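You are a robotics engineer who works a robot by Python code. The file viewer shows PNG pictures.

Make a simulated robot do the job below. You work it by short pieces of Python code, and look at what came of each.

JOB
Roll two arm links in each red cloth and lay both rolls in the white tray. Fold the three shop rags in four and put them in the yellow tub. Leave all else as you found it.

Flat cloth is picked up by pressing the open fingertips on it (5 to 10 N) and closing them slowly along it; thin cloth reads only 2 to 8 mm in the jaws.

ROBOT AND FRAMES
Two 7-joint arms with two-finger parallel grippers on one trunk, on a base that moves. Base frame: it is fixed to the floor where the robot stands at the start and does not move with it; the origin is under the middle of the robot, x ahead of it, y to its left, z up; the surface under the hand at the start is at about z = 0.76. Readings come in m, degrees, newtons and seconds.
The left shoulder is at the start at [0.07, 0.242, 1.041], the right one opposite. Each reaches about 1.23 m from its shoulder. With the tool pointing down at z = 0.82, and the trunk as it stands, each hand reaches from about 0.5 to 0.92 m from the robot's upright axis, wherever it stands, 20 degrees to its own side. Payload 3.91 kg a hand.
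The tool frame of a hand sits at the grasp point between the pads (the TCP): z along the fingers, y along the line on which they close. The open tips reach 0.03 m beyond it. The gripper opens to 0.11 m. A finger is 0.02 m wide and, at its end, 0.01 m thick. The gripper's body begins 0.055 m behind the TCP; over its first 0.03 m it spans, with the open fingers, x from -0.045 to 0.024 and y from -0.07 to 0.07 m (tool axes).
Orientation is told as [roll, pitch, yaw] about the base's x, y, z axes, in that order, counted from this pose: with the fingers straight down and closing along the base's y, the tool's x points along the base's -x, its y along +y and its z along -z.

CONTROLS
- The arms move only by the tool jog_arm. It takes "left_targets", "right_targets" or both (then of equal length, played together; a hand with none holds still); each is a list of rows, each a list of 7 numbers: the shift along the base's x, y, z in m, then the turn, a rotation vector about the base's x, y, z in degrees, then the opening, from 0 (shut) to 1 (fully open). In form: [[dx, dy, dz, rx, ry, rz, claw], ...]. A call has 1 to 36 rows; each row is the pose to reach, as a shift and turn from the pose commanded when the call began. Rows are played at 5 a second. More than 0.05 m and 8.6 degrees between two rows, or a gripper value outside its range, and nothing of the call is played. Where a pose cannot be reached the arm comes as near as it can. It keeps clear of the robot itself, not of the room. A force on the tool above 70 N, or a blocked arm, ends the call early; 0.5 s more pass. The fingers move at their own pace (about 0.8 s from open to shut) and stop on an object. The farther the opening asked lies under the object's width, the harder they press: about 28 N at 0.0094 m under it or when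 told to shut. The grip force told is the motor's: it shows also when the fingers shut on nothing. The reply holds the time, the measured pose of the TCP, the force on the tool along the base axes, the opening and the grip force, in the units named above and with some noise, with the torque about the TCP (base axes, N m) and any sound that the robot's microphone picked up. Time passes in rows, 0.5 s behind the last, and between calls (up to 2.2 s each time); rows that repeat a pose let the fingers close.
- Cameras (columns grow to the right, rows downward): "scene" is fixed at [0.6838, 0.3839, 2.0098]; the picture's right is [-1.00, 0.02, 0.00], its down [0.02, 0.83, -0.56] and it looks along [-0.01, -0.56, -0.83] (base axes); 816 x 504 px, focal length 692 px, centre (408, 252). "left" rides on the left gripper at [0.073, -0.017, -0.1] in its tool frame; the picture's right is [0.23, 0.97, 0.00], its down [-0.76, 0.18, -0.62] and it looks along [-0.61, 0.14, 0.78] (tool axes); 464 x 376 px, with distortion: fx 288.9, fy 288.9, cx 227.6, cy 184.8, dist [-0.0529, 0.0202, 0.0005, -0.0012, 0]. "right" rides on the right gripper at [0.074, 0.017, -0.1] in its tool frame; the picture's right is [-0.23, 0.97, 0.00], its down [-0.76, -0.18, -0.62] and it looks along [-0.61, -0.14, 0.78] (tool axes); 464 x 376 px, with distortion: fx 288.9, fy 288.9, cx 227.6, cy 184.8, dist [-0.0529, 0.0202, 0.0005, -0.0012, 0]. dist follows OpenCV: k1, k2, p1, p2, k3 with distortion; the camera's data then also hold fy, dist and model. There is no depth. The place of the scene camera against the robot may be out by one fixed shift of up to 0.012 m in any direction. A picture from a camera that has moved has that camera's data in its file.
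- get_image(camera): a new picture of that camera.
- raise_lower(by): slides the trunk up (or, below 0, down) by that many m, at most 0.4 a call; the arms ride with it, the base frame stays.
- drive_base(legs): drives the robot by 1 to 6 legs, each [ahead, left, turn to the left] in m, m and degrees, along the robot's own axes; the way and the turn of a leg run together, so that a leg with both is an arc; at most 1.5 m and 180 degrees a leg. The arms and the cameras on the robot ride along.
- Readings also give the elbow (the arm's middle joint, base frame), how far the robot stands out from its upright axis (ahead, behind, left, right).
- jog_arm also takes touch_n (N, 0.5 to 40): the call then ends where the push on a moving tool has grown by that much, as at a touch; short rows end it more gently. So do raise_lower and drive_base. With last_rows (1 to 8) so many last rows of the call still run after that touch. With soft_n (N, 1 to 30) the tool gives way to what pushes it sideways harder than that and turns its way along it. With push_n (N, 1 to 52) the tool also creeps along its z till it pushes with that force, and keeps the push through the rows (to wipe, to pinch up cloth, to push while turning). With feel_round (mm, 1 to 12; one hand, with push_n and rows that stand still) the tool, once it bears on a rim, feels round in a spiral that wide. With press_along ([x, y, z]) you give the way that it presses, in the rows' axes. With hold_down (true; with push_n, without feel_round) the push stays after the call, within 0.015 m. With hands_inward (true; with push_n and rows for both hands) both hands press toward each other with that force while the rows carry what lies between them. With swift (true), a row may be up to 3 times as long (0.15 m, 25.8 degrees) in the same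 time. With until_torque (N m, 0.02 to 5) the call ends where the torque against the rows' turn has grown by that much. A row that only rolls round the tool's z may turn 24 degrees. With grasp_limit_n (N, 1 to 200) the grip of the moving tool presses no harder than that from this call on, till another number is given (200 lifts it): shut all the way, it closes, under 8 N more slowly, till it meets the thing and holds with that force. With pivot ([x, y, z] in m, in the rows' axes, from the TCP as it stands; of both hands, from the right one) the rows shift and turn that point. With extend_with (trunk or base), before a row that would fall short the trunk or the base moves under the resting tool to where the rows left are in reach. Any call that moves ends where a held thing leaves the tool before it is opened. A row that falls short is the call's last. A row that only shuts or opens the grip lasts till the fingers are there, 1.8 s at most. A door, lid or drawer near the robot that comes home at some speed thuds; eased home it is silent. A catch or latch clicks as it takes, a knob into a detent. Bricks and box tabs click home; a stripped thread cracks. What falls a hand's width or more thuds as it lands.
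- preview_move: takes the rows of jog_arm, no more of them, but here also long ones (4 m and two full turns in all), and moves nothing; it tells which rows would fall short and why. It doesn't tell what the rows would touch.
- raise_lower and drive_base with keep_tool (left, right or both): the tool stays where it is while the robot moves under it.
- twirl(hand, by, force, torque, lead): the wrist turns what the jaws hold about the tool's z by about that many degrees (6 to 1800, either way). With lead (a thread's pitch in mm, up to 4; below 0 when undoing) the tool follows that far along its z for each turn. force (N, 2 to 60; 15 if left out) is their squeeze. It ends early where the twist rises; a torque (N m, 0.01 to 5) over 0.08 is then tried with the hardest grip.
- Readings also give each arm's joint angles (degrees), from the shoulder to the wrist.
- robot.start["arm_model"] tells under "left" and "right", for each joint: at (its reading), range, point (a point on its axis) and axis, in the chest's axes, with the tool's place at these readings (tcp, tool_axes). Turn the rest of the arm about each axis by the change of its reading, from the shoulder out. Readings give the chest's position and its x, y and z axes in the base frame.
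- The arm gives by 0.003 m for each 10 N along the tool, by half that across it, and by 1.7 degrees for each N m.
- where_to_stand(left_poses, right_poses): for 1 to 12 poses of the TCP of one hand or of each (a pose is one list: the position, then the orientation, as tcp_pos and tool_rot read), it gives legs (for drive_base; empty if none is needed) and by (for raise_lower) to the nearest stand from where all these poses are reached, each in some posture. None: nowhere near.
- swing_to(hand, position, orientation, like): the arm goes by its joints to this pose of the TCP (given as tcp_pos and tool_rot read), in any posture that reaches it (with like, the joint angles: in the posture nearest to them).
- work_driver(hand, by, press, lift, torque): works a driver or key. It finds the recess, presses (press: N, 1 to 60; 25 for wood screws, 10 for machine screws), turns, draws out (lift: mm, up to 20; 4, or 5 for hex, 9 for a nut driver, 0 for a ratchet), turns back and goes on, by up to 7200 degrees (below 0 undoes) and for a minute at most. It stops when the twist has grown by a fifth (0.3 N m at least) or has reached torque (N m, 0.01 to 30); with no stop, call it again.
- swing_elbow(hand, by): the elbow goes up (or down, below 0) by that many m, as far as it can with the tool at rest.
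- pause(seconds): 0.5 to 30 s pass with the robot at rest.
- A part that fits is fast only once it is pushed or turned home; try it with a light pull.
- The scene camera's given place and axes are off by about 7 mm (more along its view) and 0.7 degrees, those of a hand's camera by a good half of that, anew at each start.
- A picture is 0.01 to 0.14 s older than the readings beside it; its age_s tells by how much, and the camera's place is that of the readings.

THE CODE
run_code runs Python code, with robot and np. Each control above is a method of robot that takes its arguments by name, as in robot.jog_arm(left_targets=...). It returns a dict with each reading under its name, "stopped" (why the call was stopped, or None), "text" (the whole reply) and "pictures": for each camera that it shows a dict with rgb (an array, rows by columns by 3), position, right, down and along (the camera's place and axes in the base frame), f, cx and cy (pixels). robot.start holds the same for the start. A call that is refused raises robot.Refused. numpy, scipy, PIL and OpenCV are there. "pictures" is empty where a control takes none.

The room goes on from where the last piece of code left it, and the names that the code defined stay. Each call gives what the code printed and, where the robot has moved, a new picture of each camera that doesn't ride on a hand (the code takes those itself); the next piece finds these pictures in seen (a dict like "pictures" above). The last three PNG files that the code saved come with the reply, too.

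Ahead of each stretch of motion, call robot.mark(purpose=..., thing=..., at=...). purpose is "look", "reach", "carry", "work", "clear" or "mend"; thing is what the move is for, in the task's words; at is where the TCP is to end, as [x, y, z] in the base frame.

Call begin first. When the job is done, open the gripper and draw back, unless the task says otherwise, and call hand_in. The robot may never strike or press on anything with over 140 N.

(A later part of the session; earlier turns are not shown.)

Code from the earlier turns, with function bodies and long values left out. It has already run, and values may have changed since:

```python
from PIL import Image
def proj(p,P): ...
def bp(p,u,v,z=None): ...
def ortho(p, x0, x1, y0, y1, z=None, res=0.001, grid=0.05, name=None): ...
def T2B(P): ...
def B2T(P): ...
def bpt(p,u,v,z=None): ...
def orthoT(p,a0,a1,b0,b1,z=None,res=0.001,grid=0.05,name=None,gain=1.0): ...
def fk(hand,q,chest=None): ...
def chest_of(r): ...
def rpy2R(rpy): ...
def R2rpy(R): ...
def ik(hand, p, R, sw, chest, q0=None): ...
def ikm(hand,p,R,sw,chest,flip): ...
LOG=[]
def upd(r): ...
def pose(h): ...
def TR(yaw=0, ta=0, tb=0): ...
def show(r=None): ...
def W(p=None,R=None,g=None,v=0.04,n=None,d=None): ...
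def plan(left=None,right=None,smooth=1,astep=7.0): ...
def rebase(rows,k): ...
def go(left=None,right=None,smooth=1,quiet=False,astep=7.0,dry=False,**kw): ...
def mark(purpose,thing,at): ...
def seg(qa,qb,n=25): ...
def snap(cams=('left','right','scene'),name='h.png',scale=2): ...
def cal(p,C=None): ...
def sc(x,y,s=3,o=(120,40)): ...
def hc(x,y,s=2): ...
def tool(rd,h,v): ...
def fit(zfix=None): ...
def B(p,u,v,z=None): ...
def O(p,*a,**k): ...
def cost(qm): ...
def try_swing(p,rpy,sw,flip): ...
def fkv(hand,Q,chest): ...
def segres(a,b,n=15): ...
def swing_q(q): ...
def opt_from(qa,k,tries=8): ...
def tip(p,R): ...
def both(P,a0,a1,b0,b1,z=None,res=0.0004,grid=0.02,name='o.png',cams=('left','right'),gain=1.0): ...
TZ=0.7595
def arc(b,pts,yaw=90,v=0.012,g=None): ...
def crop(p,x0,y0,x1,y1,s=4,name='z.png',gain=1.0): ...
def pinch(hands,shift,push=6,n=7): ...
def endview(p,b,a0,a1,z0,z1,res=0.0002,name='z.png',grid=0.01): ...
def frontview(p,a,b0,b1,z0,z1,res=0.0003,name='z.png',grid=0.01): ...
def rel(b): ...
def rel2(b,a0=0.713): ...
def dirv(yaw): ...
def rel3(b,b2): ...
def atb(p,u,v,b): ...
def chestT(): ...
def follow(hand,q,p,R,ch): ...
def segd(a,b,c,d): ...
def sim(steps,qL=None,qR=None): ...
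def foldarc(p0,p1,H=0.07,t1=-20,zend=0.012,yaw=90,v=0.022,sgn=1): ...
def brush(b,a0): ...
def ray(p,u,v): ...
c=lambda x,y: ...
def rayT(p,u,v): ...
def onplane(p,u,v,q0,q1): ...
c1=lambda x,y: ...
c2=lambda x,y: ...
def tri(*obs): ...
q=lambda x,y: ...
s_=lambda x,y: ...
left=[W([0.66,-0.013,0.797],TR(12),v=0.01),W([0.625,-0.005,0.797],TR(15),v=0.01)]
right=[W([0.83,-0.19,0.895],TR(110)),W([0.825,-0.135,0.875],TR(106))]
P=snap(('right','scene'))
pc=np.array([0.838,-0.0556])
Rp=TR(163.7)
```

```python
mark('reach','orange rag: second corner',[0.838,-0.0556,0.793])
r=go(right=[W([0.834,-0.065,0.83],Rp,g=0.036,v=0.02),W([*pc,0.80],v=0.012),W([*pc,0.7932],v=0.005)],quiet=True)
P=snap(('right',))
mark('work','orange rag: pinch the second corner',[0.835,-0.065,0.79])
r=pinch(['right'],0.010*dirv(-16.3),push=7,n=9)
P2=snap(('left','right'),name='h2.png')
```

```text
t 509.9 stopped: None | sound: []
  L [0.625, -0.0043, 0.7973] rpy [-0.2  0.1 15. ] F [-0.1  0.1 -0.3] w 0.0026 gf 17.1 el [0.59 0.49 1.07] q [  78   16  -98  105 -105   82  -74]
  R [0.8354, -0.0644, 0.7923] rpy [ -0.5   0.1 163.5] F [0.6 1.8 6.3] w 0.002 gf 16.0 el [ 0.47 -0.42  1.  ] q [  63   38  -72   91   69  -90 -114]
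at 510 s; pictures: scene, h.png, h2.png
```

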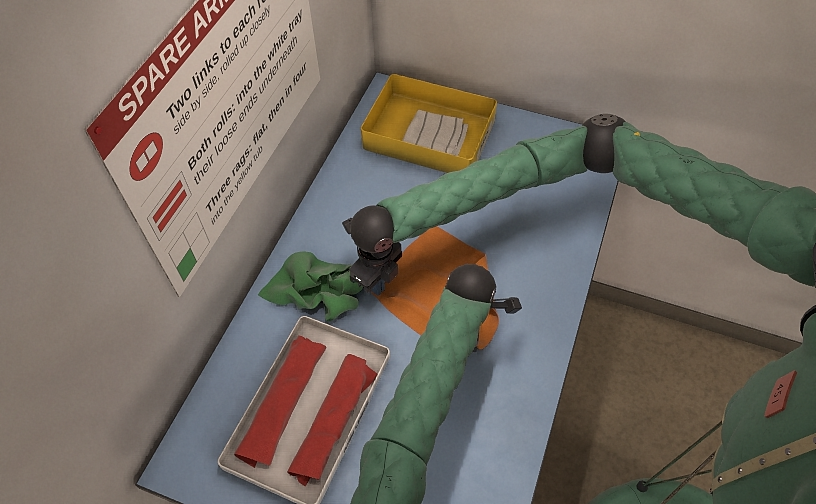

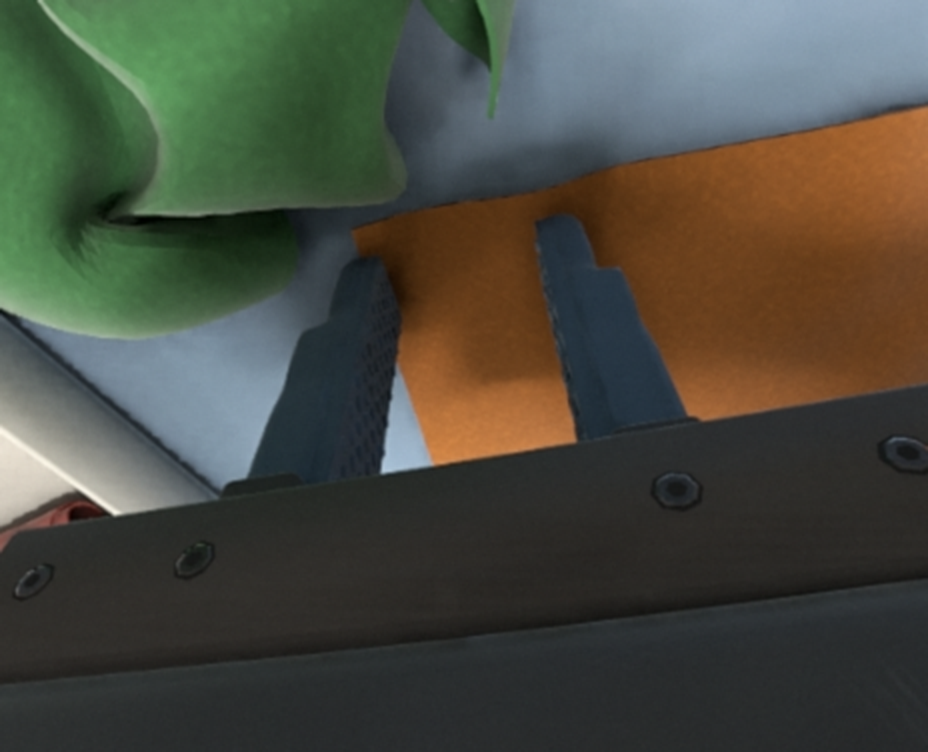

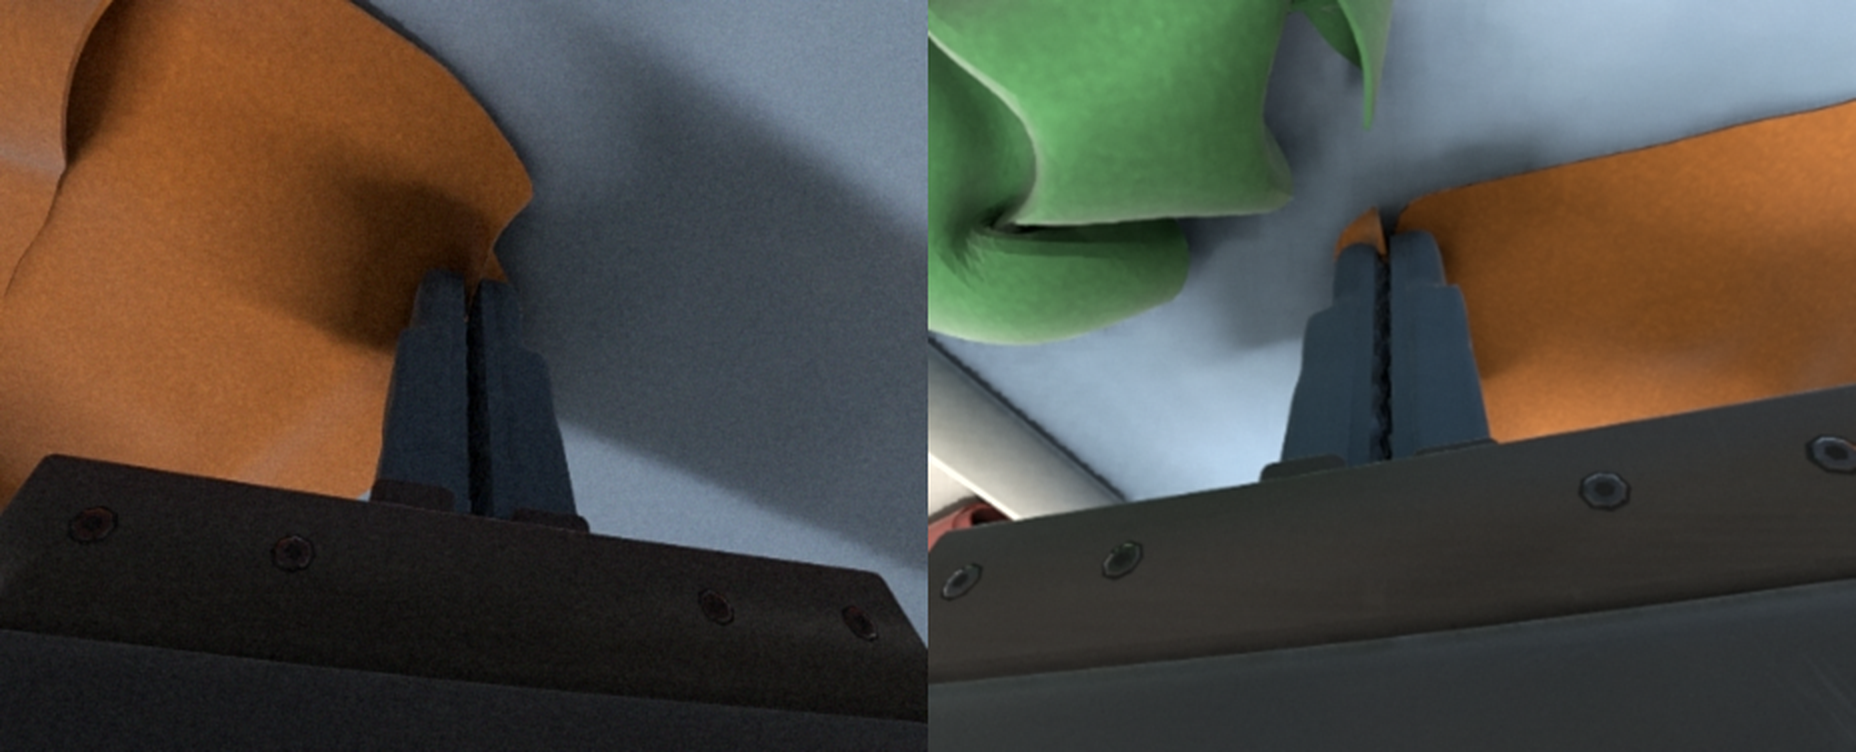

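```python
def two(c,th,h,yl,yr,ta=0,sp=0.215,v=0.03,g=None,n=None,tb=0):
    e=np.array([np.cos(np.radians(th)),np.sin(np.radians(th))])*sp/2; c=np.array(c,float)
    RL=TR(yl,ta,-tb); RR=TR(yr,ta,tb)
    return W(tip([*(c-e),TZ+h],RL),RL,v=v,g=g,n=n),W(tip([*(c+e),TZ+h],RR),RR,v=v,g=g,n=n)
def go2(steps,**kw): return go(left=[s[0] for s in steps],right=[s[1] for s in steps],**kw)
st=[two((0.729,-0.036),-17,0.02,16,162,0,0.216,v=0.01),two((0.725,-0.055),-32,0.08,6,148,6,v=0.025),two((0.735,-0.08),-52,0.15,-12,128,14),two((0.765,-0.095),-73,0.21,-31,107,21),two((0.80,-0.10),-90,0.25,-46,90,25,v=0.025)]
go2(st,dry=True)
mark('work','orange rag: lift it by two corners to shake out the flap',[0.79,-0.10,1.04])
r=go2(st)
r=upd(robot.pause(seconds=0.5))
P=snap()
crop(P['scene'],330,130,560,380,s=4,name='z.png')
```

```text
19 rows; every row is in reach
t 514.2 stopped: None | sound: []
  L [0.788, 0.0072, 1.0363] rpy [ 18.6 -17.2 -48.9] F [-0.2  0.5 -0.1] w 0.0026 gf 17.2 el [0.59 0.5  1.27] q [  99   17  -98  100 -108   80 -140]
  R [0.7872, -0.2085, 1.0335] rpy [-24.4   0.   90.1] F [0.5 0.9 0.4] w 0.002 gf 16.2 el [ 0.36 -0.55  1.07] q [ 64  57 -54 113  63 -91 -43]
at 515 s; pictures: scene, h.png, z.png
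```

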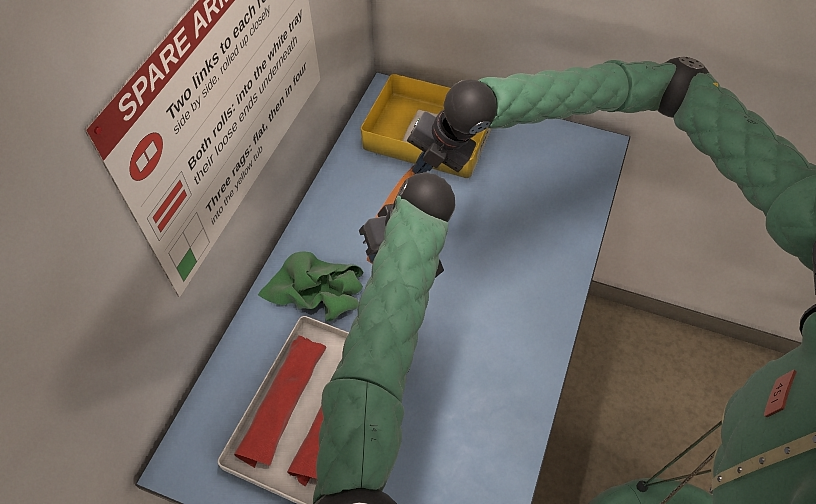

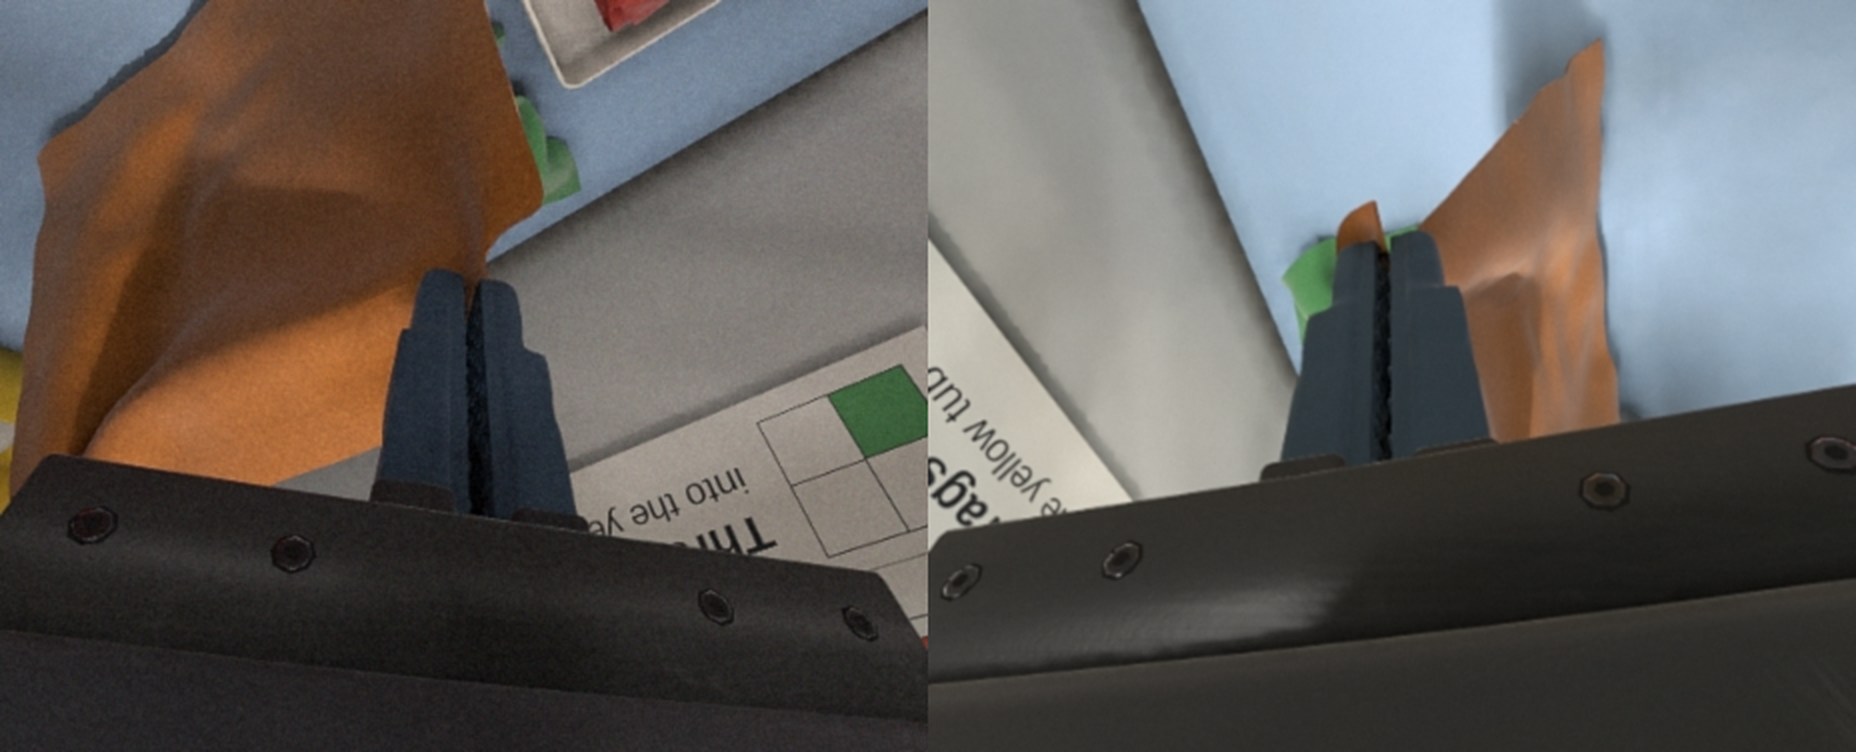

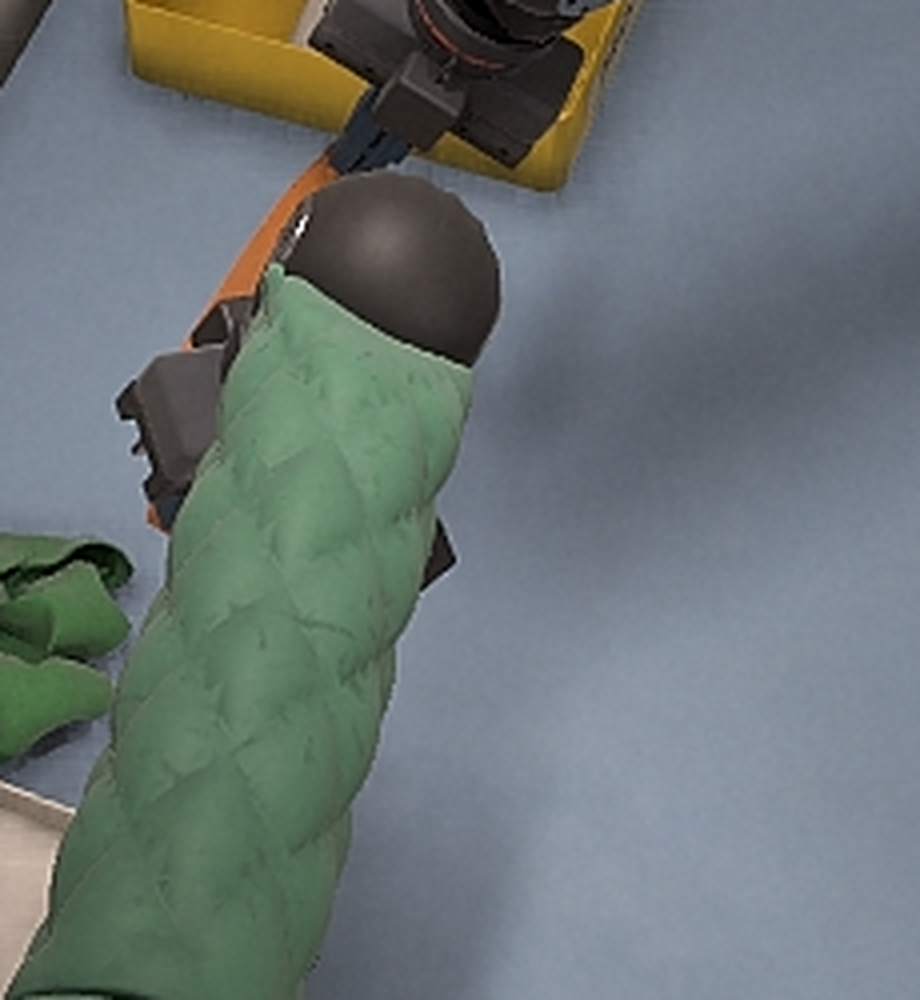

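```python
print(tri((P['left'],*hc(38,158)),(P['right'],*hc(1601,42))))
print(atb(P['right'],*hc(1601,42),-0.222))
```

```text
(array([ 0.782, -0.206,  0.024]), np.float64(0.0003))
[ 0.771 -0.222  0.099]
at 515 s; pictures: none, as the robot has not moved
```

```python
st=[two((0.775,-0.10),-90,0.215,-46,90,25,v=0.016),two((0.72,-0.10),-90,0.165,-46,90,23,v=0.02),two((0.65,-0.10),-90,0.11,-46,90,20,v=0.022),two((0.58,-0.10),-90,0.055,-46,90,16,v=0.022),two((0.54,-0.10),-90,0.025,-46,90,12,v=0.02),two((0.505,-0.10),-90,0.012,-46,90,8,v=0.014)]
go2(st,dry=True)
mark('work','orange rag: lay it flat',[0.50,-0.10,0.80])
r=go2(st)
P=snap()
both(P,0.44,0.80,-0.28,0.10,z=TZ+0.002,res=0.0007,grid=0.02,name='o.png',gain=0.9,cams=('left','scene','right'))
```

```text
22 rows; every row is in reach
t 521.8 stopped: None | sound: []
  L [0.4997, 0.0076, 0.8017] rpy [  5.7  -5.6 -46.2] F [-0.1  0.2  0.1] w 0.0026 gf 17.0 el [0.59 0.48 1.11] q [  82   15 -107  122 -115   81 -115]
  R [0.501, -0.2075, 0.8014] rpy [-8.1 -0.2 89.9] F [1.2 0.9 0.2] w 0.002 gf 15.4 el [ 0.2  -0.62  1.06] q [ 39  74 -63 137  58 -80 -28]
at 522 s; pictures: scene, h.png, o.png
```

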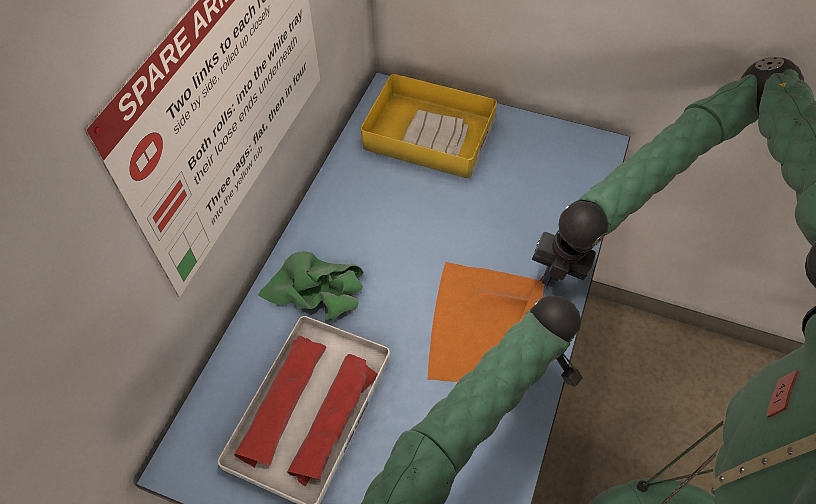

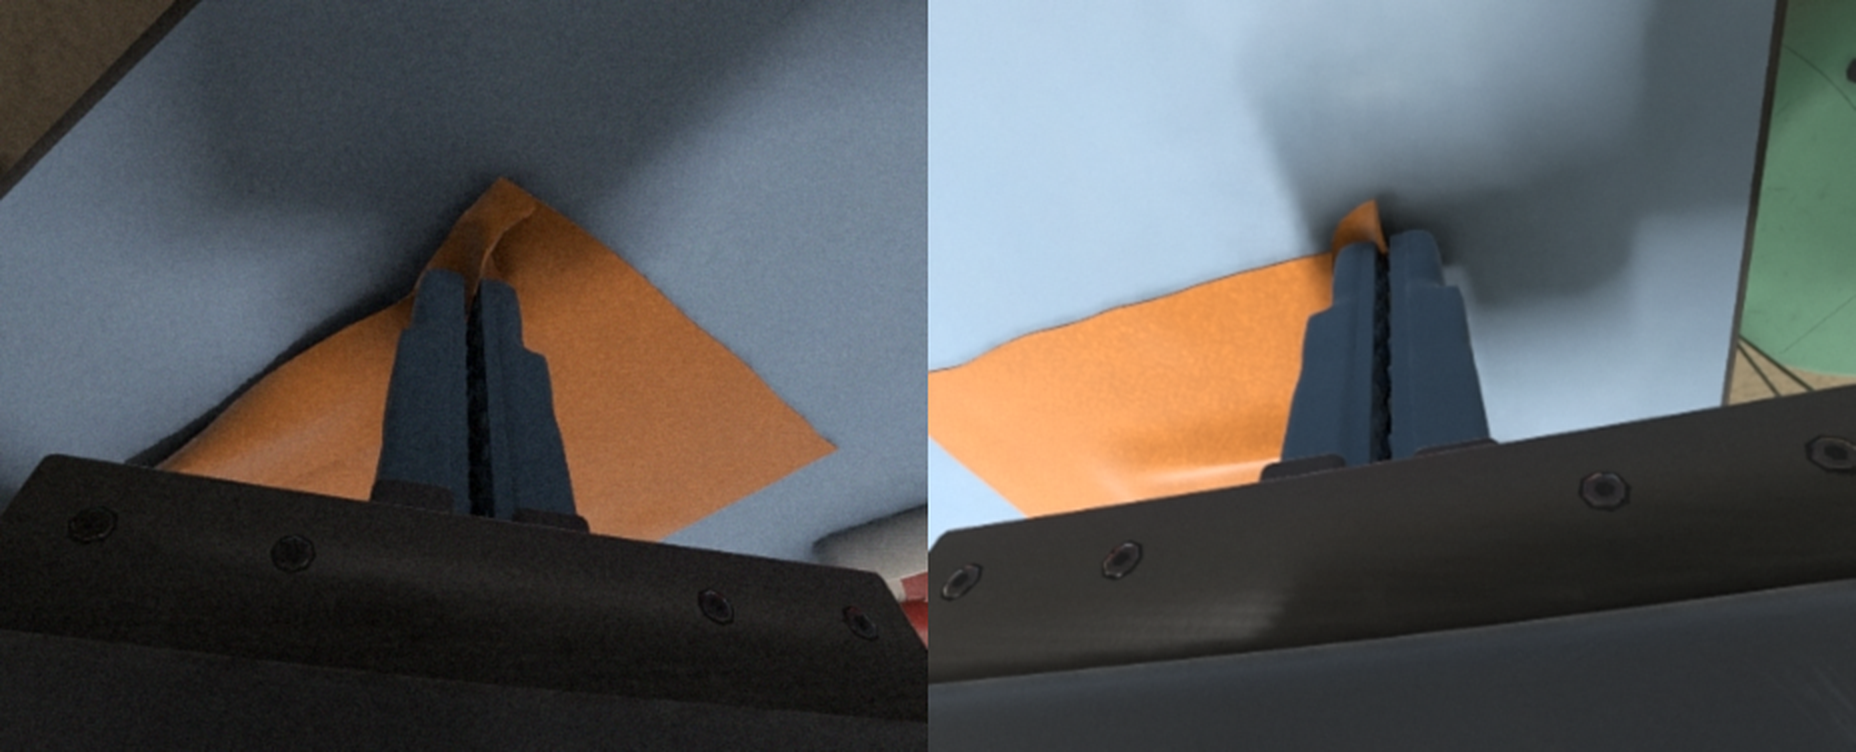

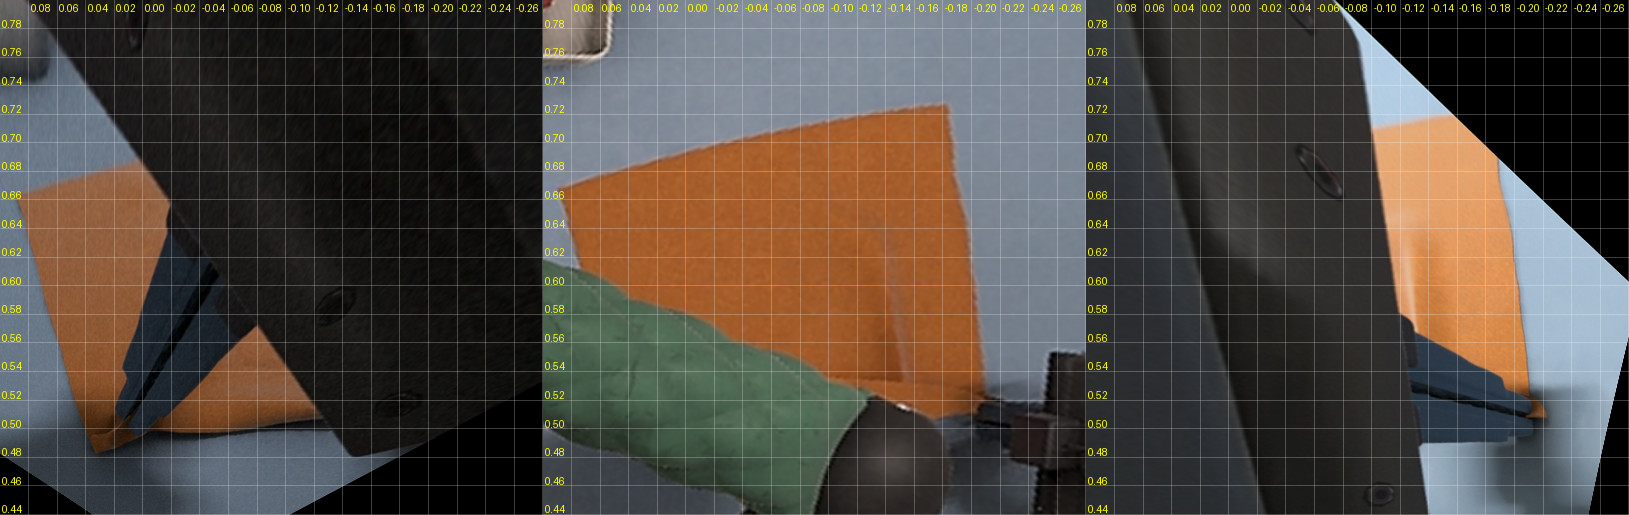

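```python
def foldto(l0,l1,r0,r1,yl0,yl1,yr0,yr1,t0=8,t1=0,H=0.06,z0=0.012,zend=0.012,v=0.018):
    st=[]
    for th in (30,60,90,120,150,180):
        s=(1-np.cos(np.radians(th)))/2; z=H*np.sin(np.radians(th))*(1 if th<180 else 0)+z0+(zend-z0)*s; t=t0+(t1-t0)*s; o=[]
        for p0,p1,y0,y1 in ((l0,l1,yl0,yl1),(r0,r1,yr0,yr1)):
            p=np.array(p0)+(np.array(p1)-np.array(p0))*s; R=TR(y0+(y1-y0)*s,t); o.append(W(tip([*p,TZ+z],R),R,v=v if th<180 else 0.01))
        st.append(o)
    return st
st=foldto((0.504,0.0076),(0.631,0.040),(0.505,-0.2075),(0.673,-0.177),-46,-34,90,102,H=0.055,zend=0.016)
go2(st,dry=True)
mark('work','orange rag: first fold',[0.655,-0.07,0.80])
r=go2(st)
P=snap()
both(P,0.48,0.78,-0.24,0.14,z=TZ+0.002,res=0.0007,grid=0.02,name='o.png',gain=0.9,cams=('left','scene','right'))
```

```text
18 rows; every row is in reach
t 525.7 stopped: None | sound: []
  L [0.6317, 0.0405, 0.8056] rpy [  0.1   0.2 -33.8] F [-0.  -0.4 -0.3] w 0.0026 gf 16.9 el [0.58 0.53 1.11] q [  82   20 -102  108 -102   78 -124]
  R [0.6727, -0.1765, 0.8055] rpy [ -0.4   0.3 101.6] F [0.8 0.7 0.5] w 0.002 gf 16.4 el [ 0.33 -0.55  1.  ] q [ 51  57 -63 115  68 -92 -50]
at 526 s; pictures: scene, h.png, o.png
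```

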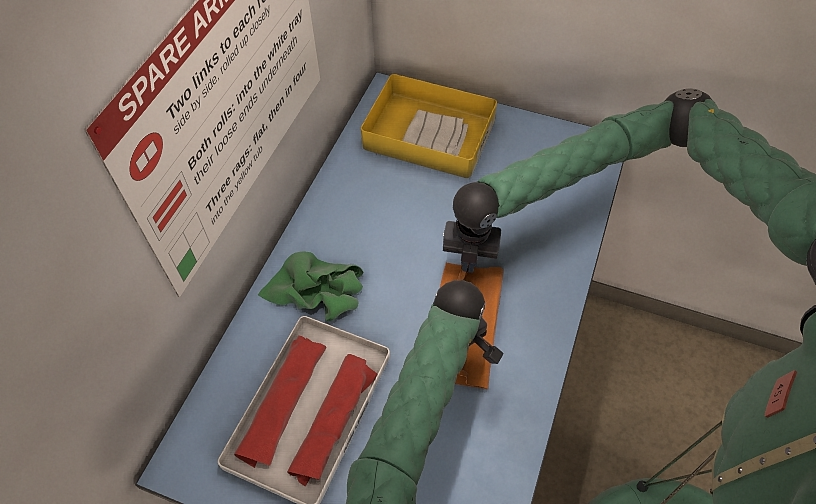

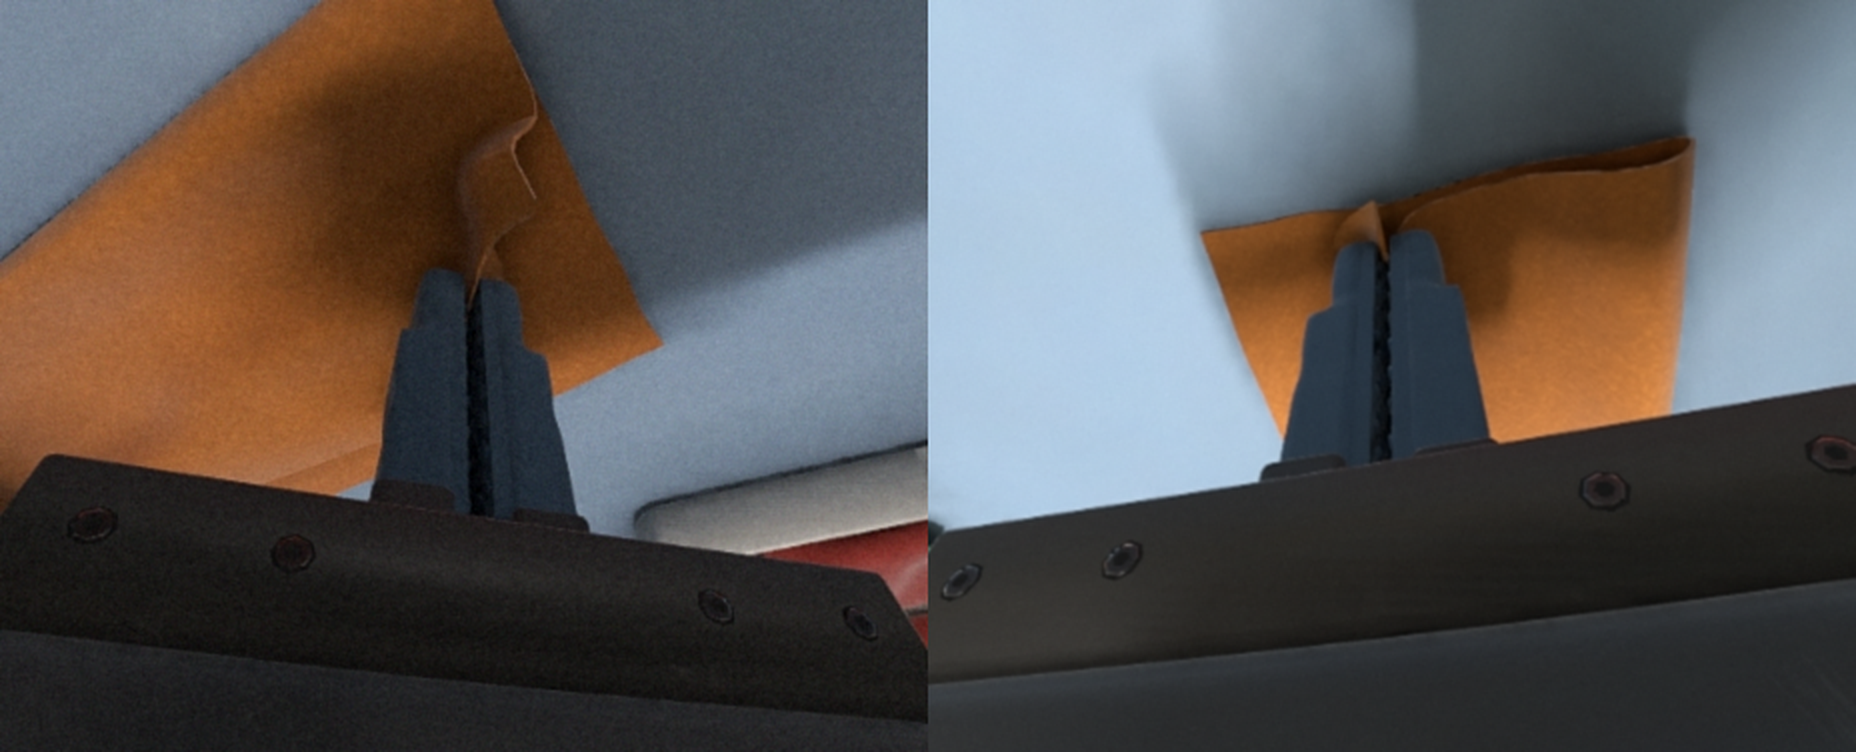

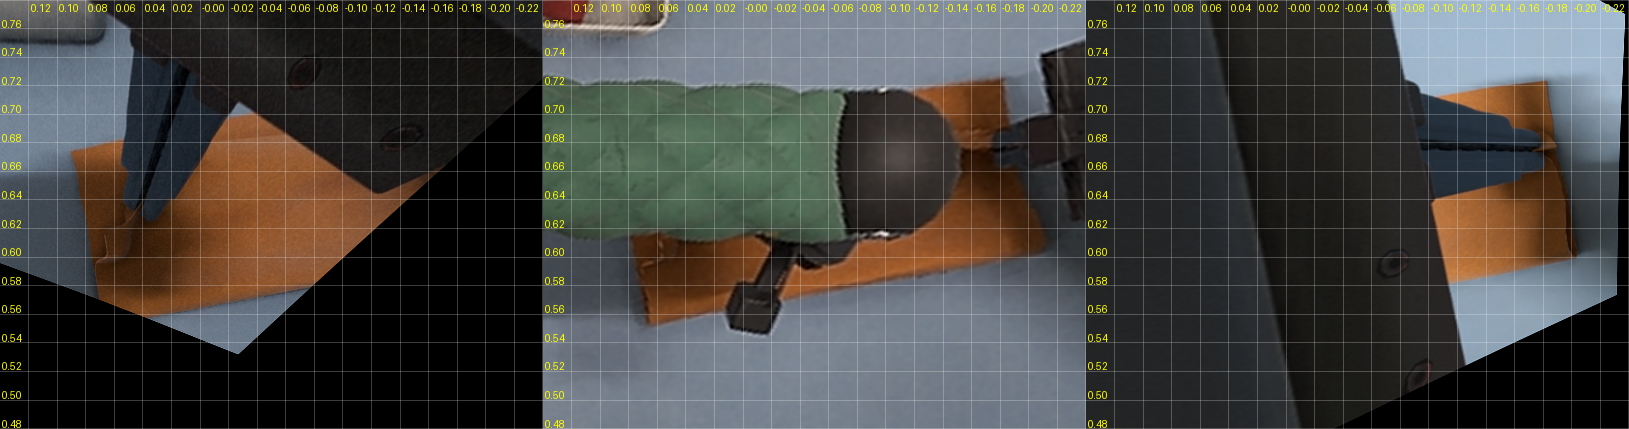

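```python
RL=TR(-34); RR=TR(101)
ul=-dirv(-34)[:2]; ur=dirv(101)[:2]
pl=np.array([0.642,0.045]); pr=np.array([0.679,-0.175])
left=[W([*pl,TZ+0.038],RL,v=0.006),W([*(pl+0.012*ul),TZ+0.039],g=0.04,n=6),W([*(pl+0.014*ul),TZ+0.06],v=0.012),W([*(pl+0.005*ul),TZ+0.10],v=0.025)]
right=[W([*pr,TZ+0.038],RR,v=0.006),W([*(pr+0.012*ur),TZ+0.039],g=0.04,n=6),W([*(pr+0.014*ur),TZ+0.06],v=0.012),W([*(pr+0.005*ur),TZ+0.10],v=0.025)]
mark('clear','orange rag: let go of the first fold',[0.66,-0.07,0.86])
r=go(left=left,right=right)
P=snap()
both(P,0.48,0.78,-0.24,0.14,z=TZ+0.002,res=0.0007,grid=0.02,name='o.png',gain=0.9,cams=('left','scene','right'))
```

```text
t 529.0 stopped: None | sound: []
  L [0.645, 0.0485, 0.8596] rpy [ -0.1   0.2 -34.2] F [-0.3 -0.1 -0.4] w 0.0399 gf 0.1 el [0.58 0.54 1.14] q [  85   22  -99  109  -98   81 -126]
  R [0.6841, -0.1746, 0.86] rpy [  0.4  -0.1 101.6] F [1.  0.6 0.1] w 0.0399 gf 0.0 el [ 0.34 -0.54  1.01] q [ 54  56 -60 115  72 -96 -49]
at 529 s; pictures: scene, h.png, o.png
```

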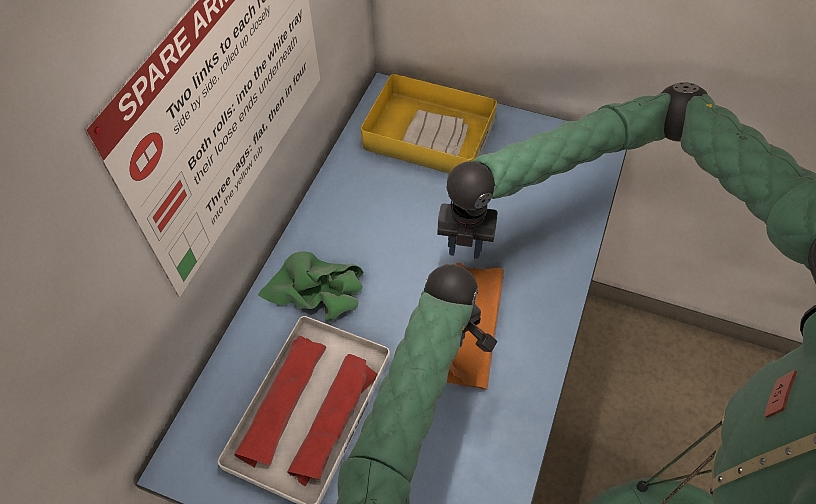

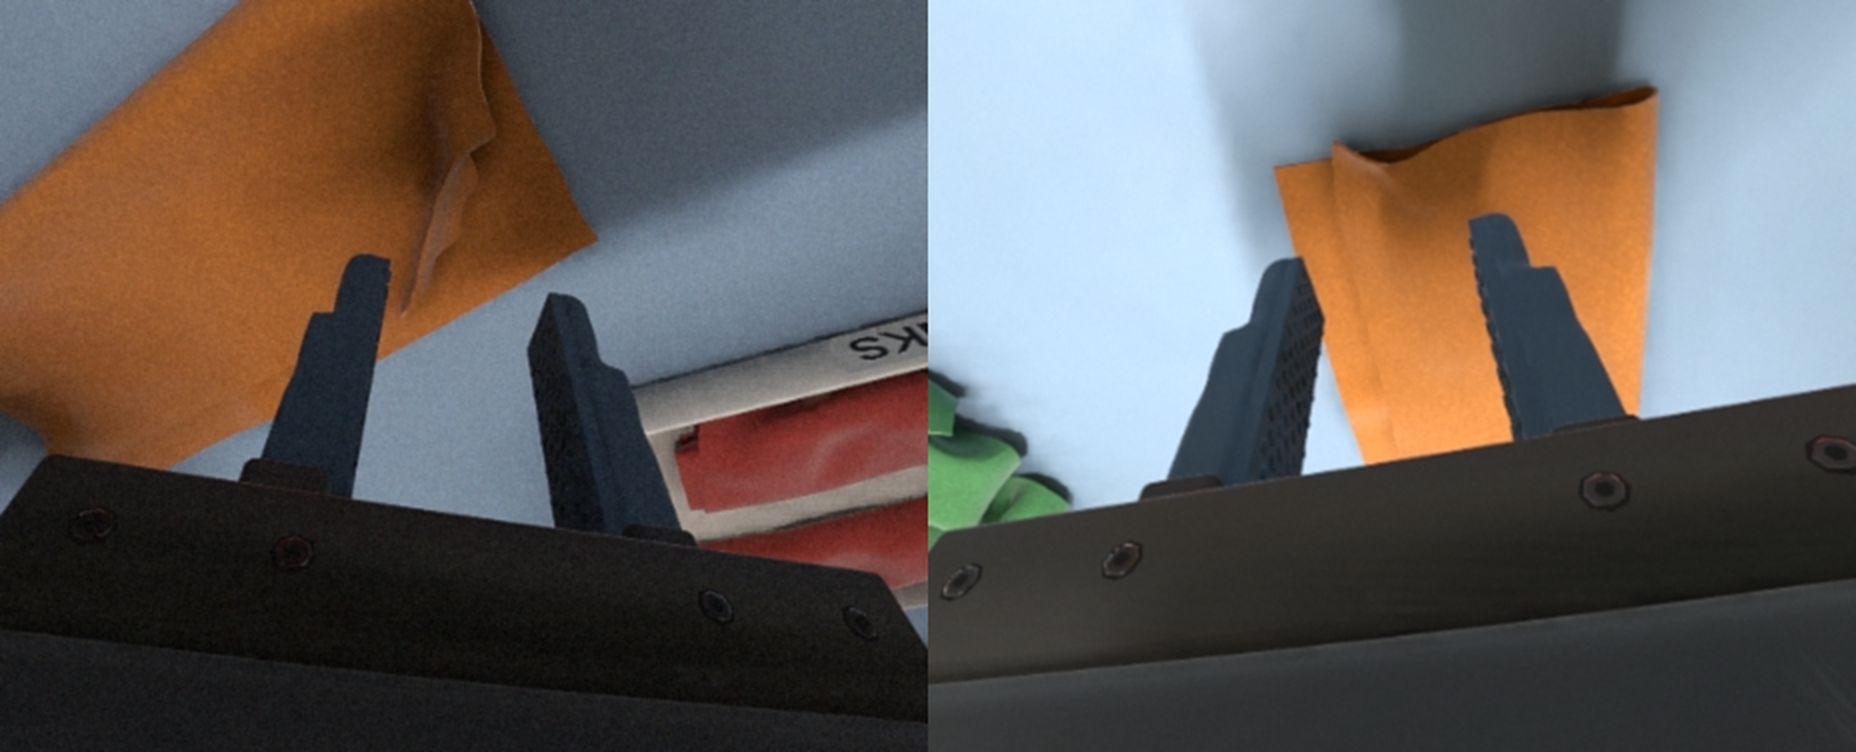

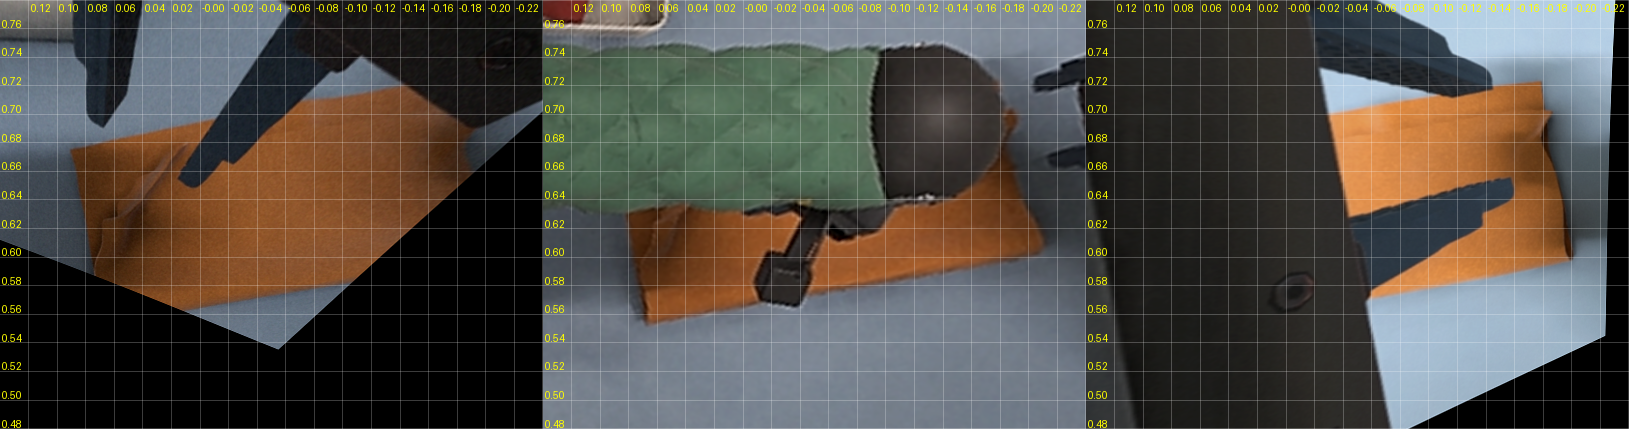

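```python
def avg(cam,n=5):
    ims=[robot.get_image(camera=cam)['pictures'][cam] for _ in range(n)]
    p=dict(ims[-1]); p['rgb']=np.mean([i['rgb'] for i in ims],0).astype(np.uint8); p['cam']=cam; p['rd']=dict(LOG[-1]); return p
QL=avg('left'); QR=avg('right')
def cropc(p,x0,y0,x1,y1,s,name,lo=2,hi=98):
    im=p['rgb'][y0:y1,x0:x1].astype(float); ch=im[...,0]; m=(im[...,0]>im[...,2]*1.2)|(im[...,1]>im[...,2]*1.2)
    y=im.mean(-1); a,b=np.percentile(y[m],[lo,hi]); g=np.clip((y-a)/(b-a),0,1)*255
    Image.fromarray(g.astype(np.uint8)).resize(((x1-x0)*s,(y1-y0)*s),Image.LANCZOS).save(name)
cropc(QL,60,0,320,240,5,'z.png'); cropc(QR,150,30,380,240,5,'z2.png')
```

```text
at 529 s; pictures: z.png, z2.png
```

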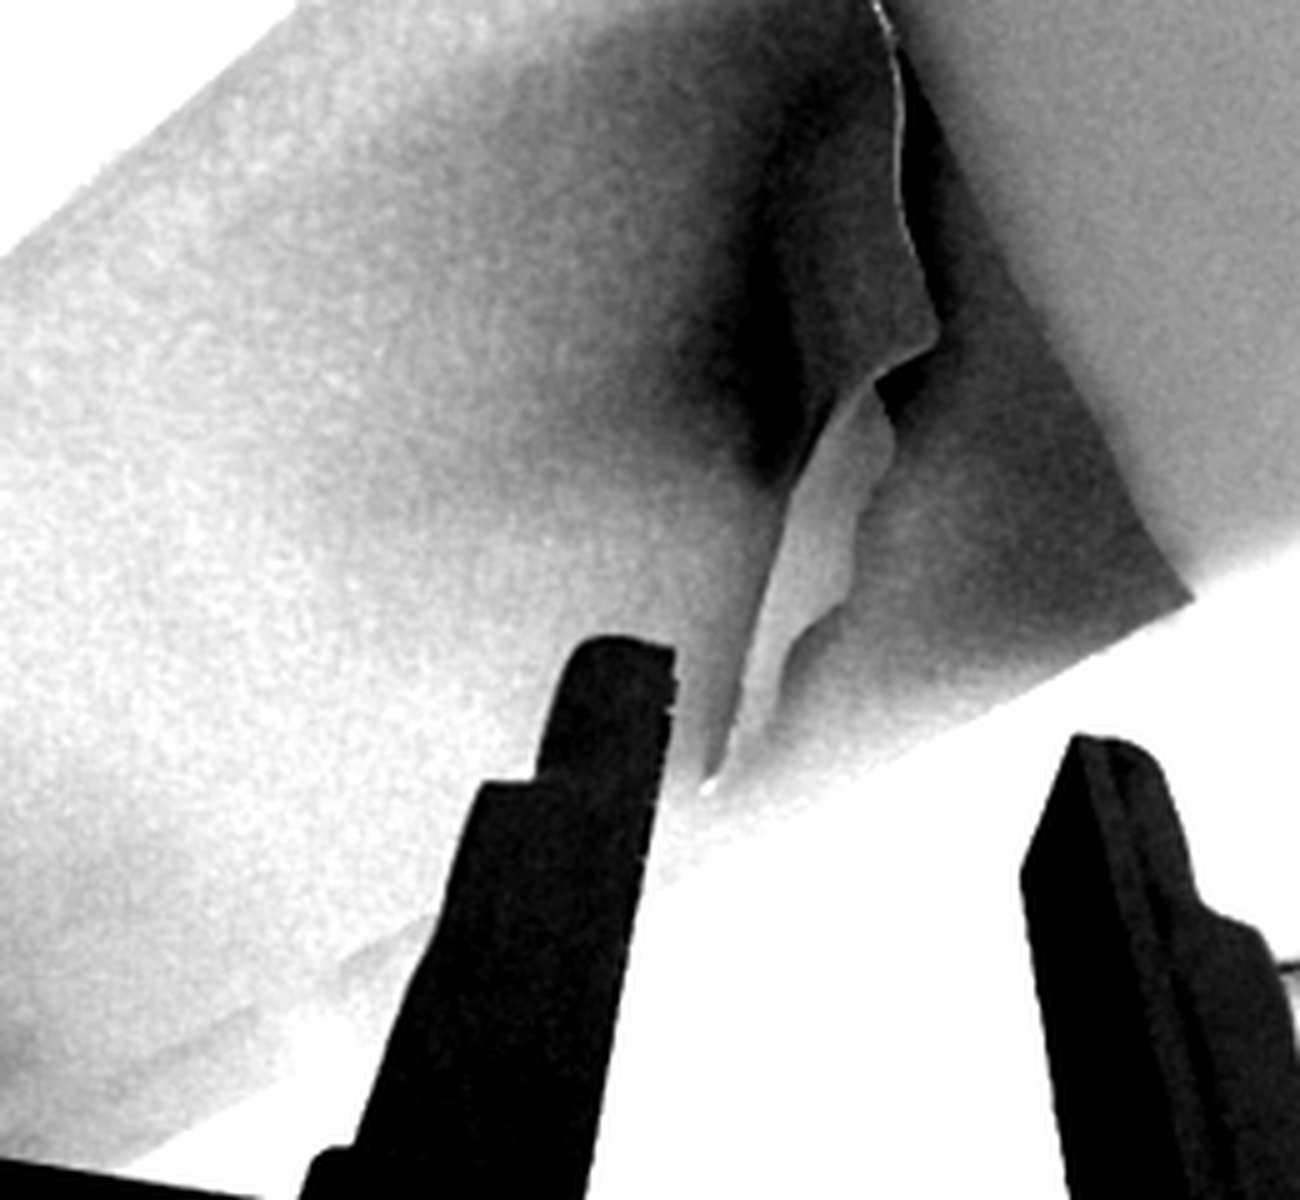

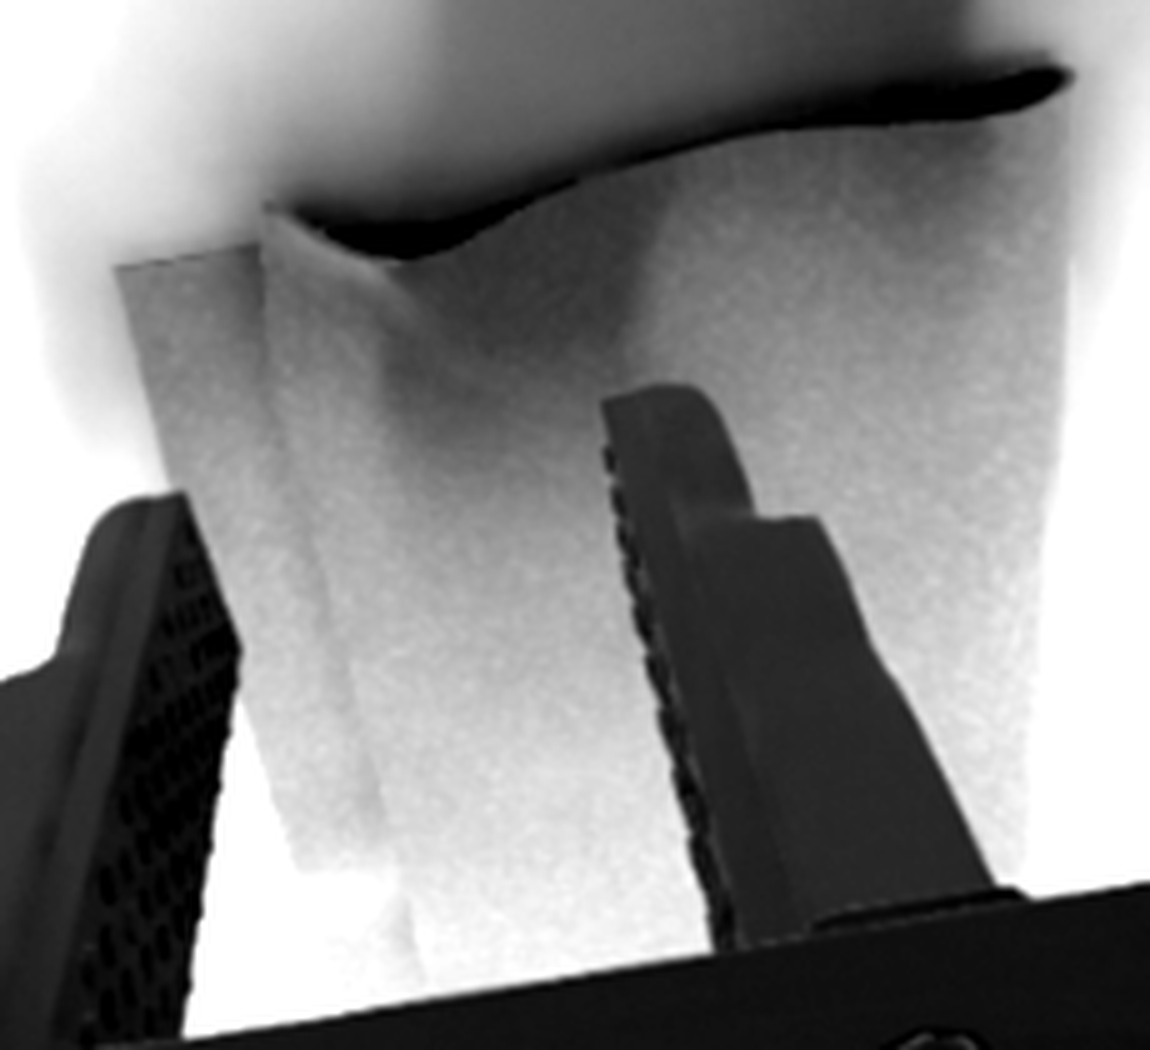

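```python
Ry=TR(10)
sim([(([0.87,0.0,0.92],TR(0)),([0.636,-0.057,0.855],Ry))])
mark('reach','orange rag: midline of the strip',[0.635,-0.057,0.795])
r=go(left=[W([0.76,0.06,0.91],TR(-18),v=0.025),W([0.875,0.0,0.92],TR(0),v=0.025)],right=[W([0.66,-0.14,0.865],TR(55),g=0.05,v=0.02),W([0.636,-0.057,0.86],Ry,g=0.056,v=0.02)])
QL=avg('left'); QR=avg('right'); S=avg('scene',3); P={'left':QL,'right':QR,'scene':S}
Image.fromarray(np.hstack([QL['rgb'],QR['rgb']])).resize((1856,752),Image.LANCZOS).save('h.png')
both(P,0.52,0.76,-0.24,0.12,z=TZ+0.003,res=0.0005,grid=0.02,name='o.png',gain=0.9,cams=('scene','right'))
```

```text
L [0.87 0.   0.92] [  87    9  -94   72  -91   85 -117] el [0.61 0.42 1.16] | R [ 0.636 -0.057  0.855] [  47   45  -55  120   65 -105   52] el [ 0.38 -0.47  0.93] minb -0.541 | d 0.240
t 532.4 stopped: None | sound: []
  L [0.8748, -0.0005, 0.9198] rpy [ 0.1  0.1 -0.1] F [-0.2  0.1 -0.4] w 0.0399 gf 0.2 el [0.61 0.43 1.17] q [  88   10  -95   73  -91   84 -117]
  R [0.6356, -0.0574, 0.8595] rpy [0.  0.1 9.7] F [0.9 0.5 0.2] w 0.0558 gf 0.0 el [ 0.39 -0.48  0.96] q [  51   47  -59  122   68 -103   55]
at 532 s; pictures: scene, h.png, o.png
```

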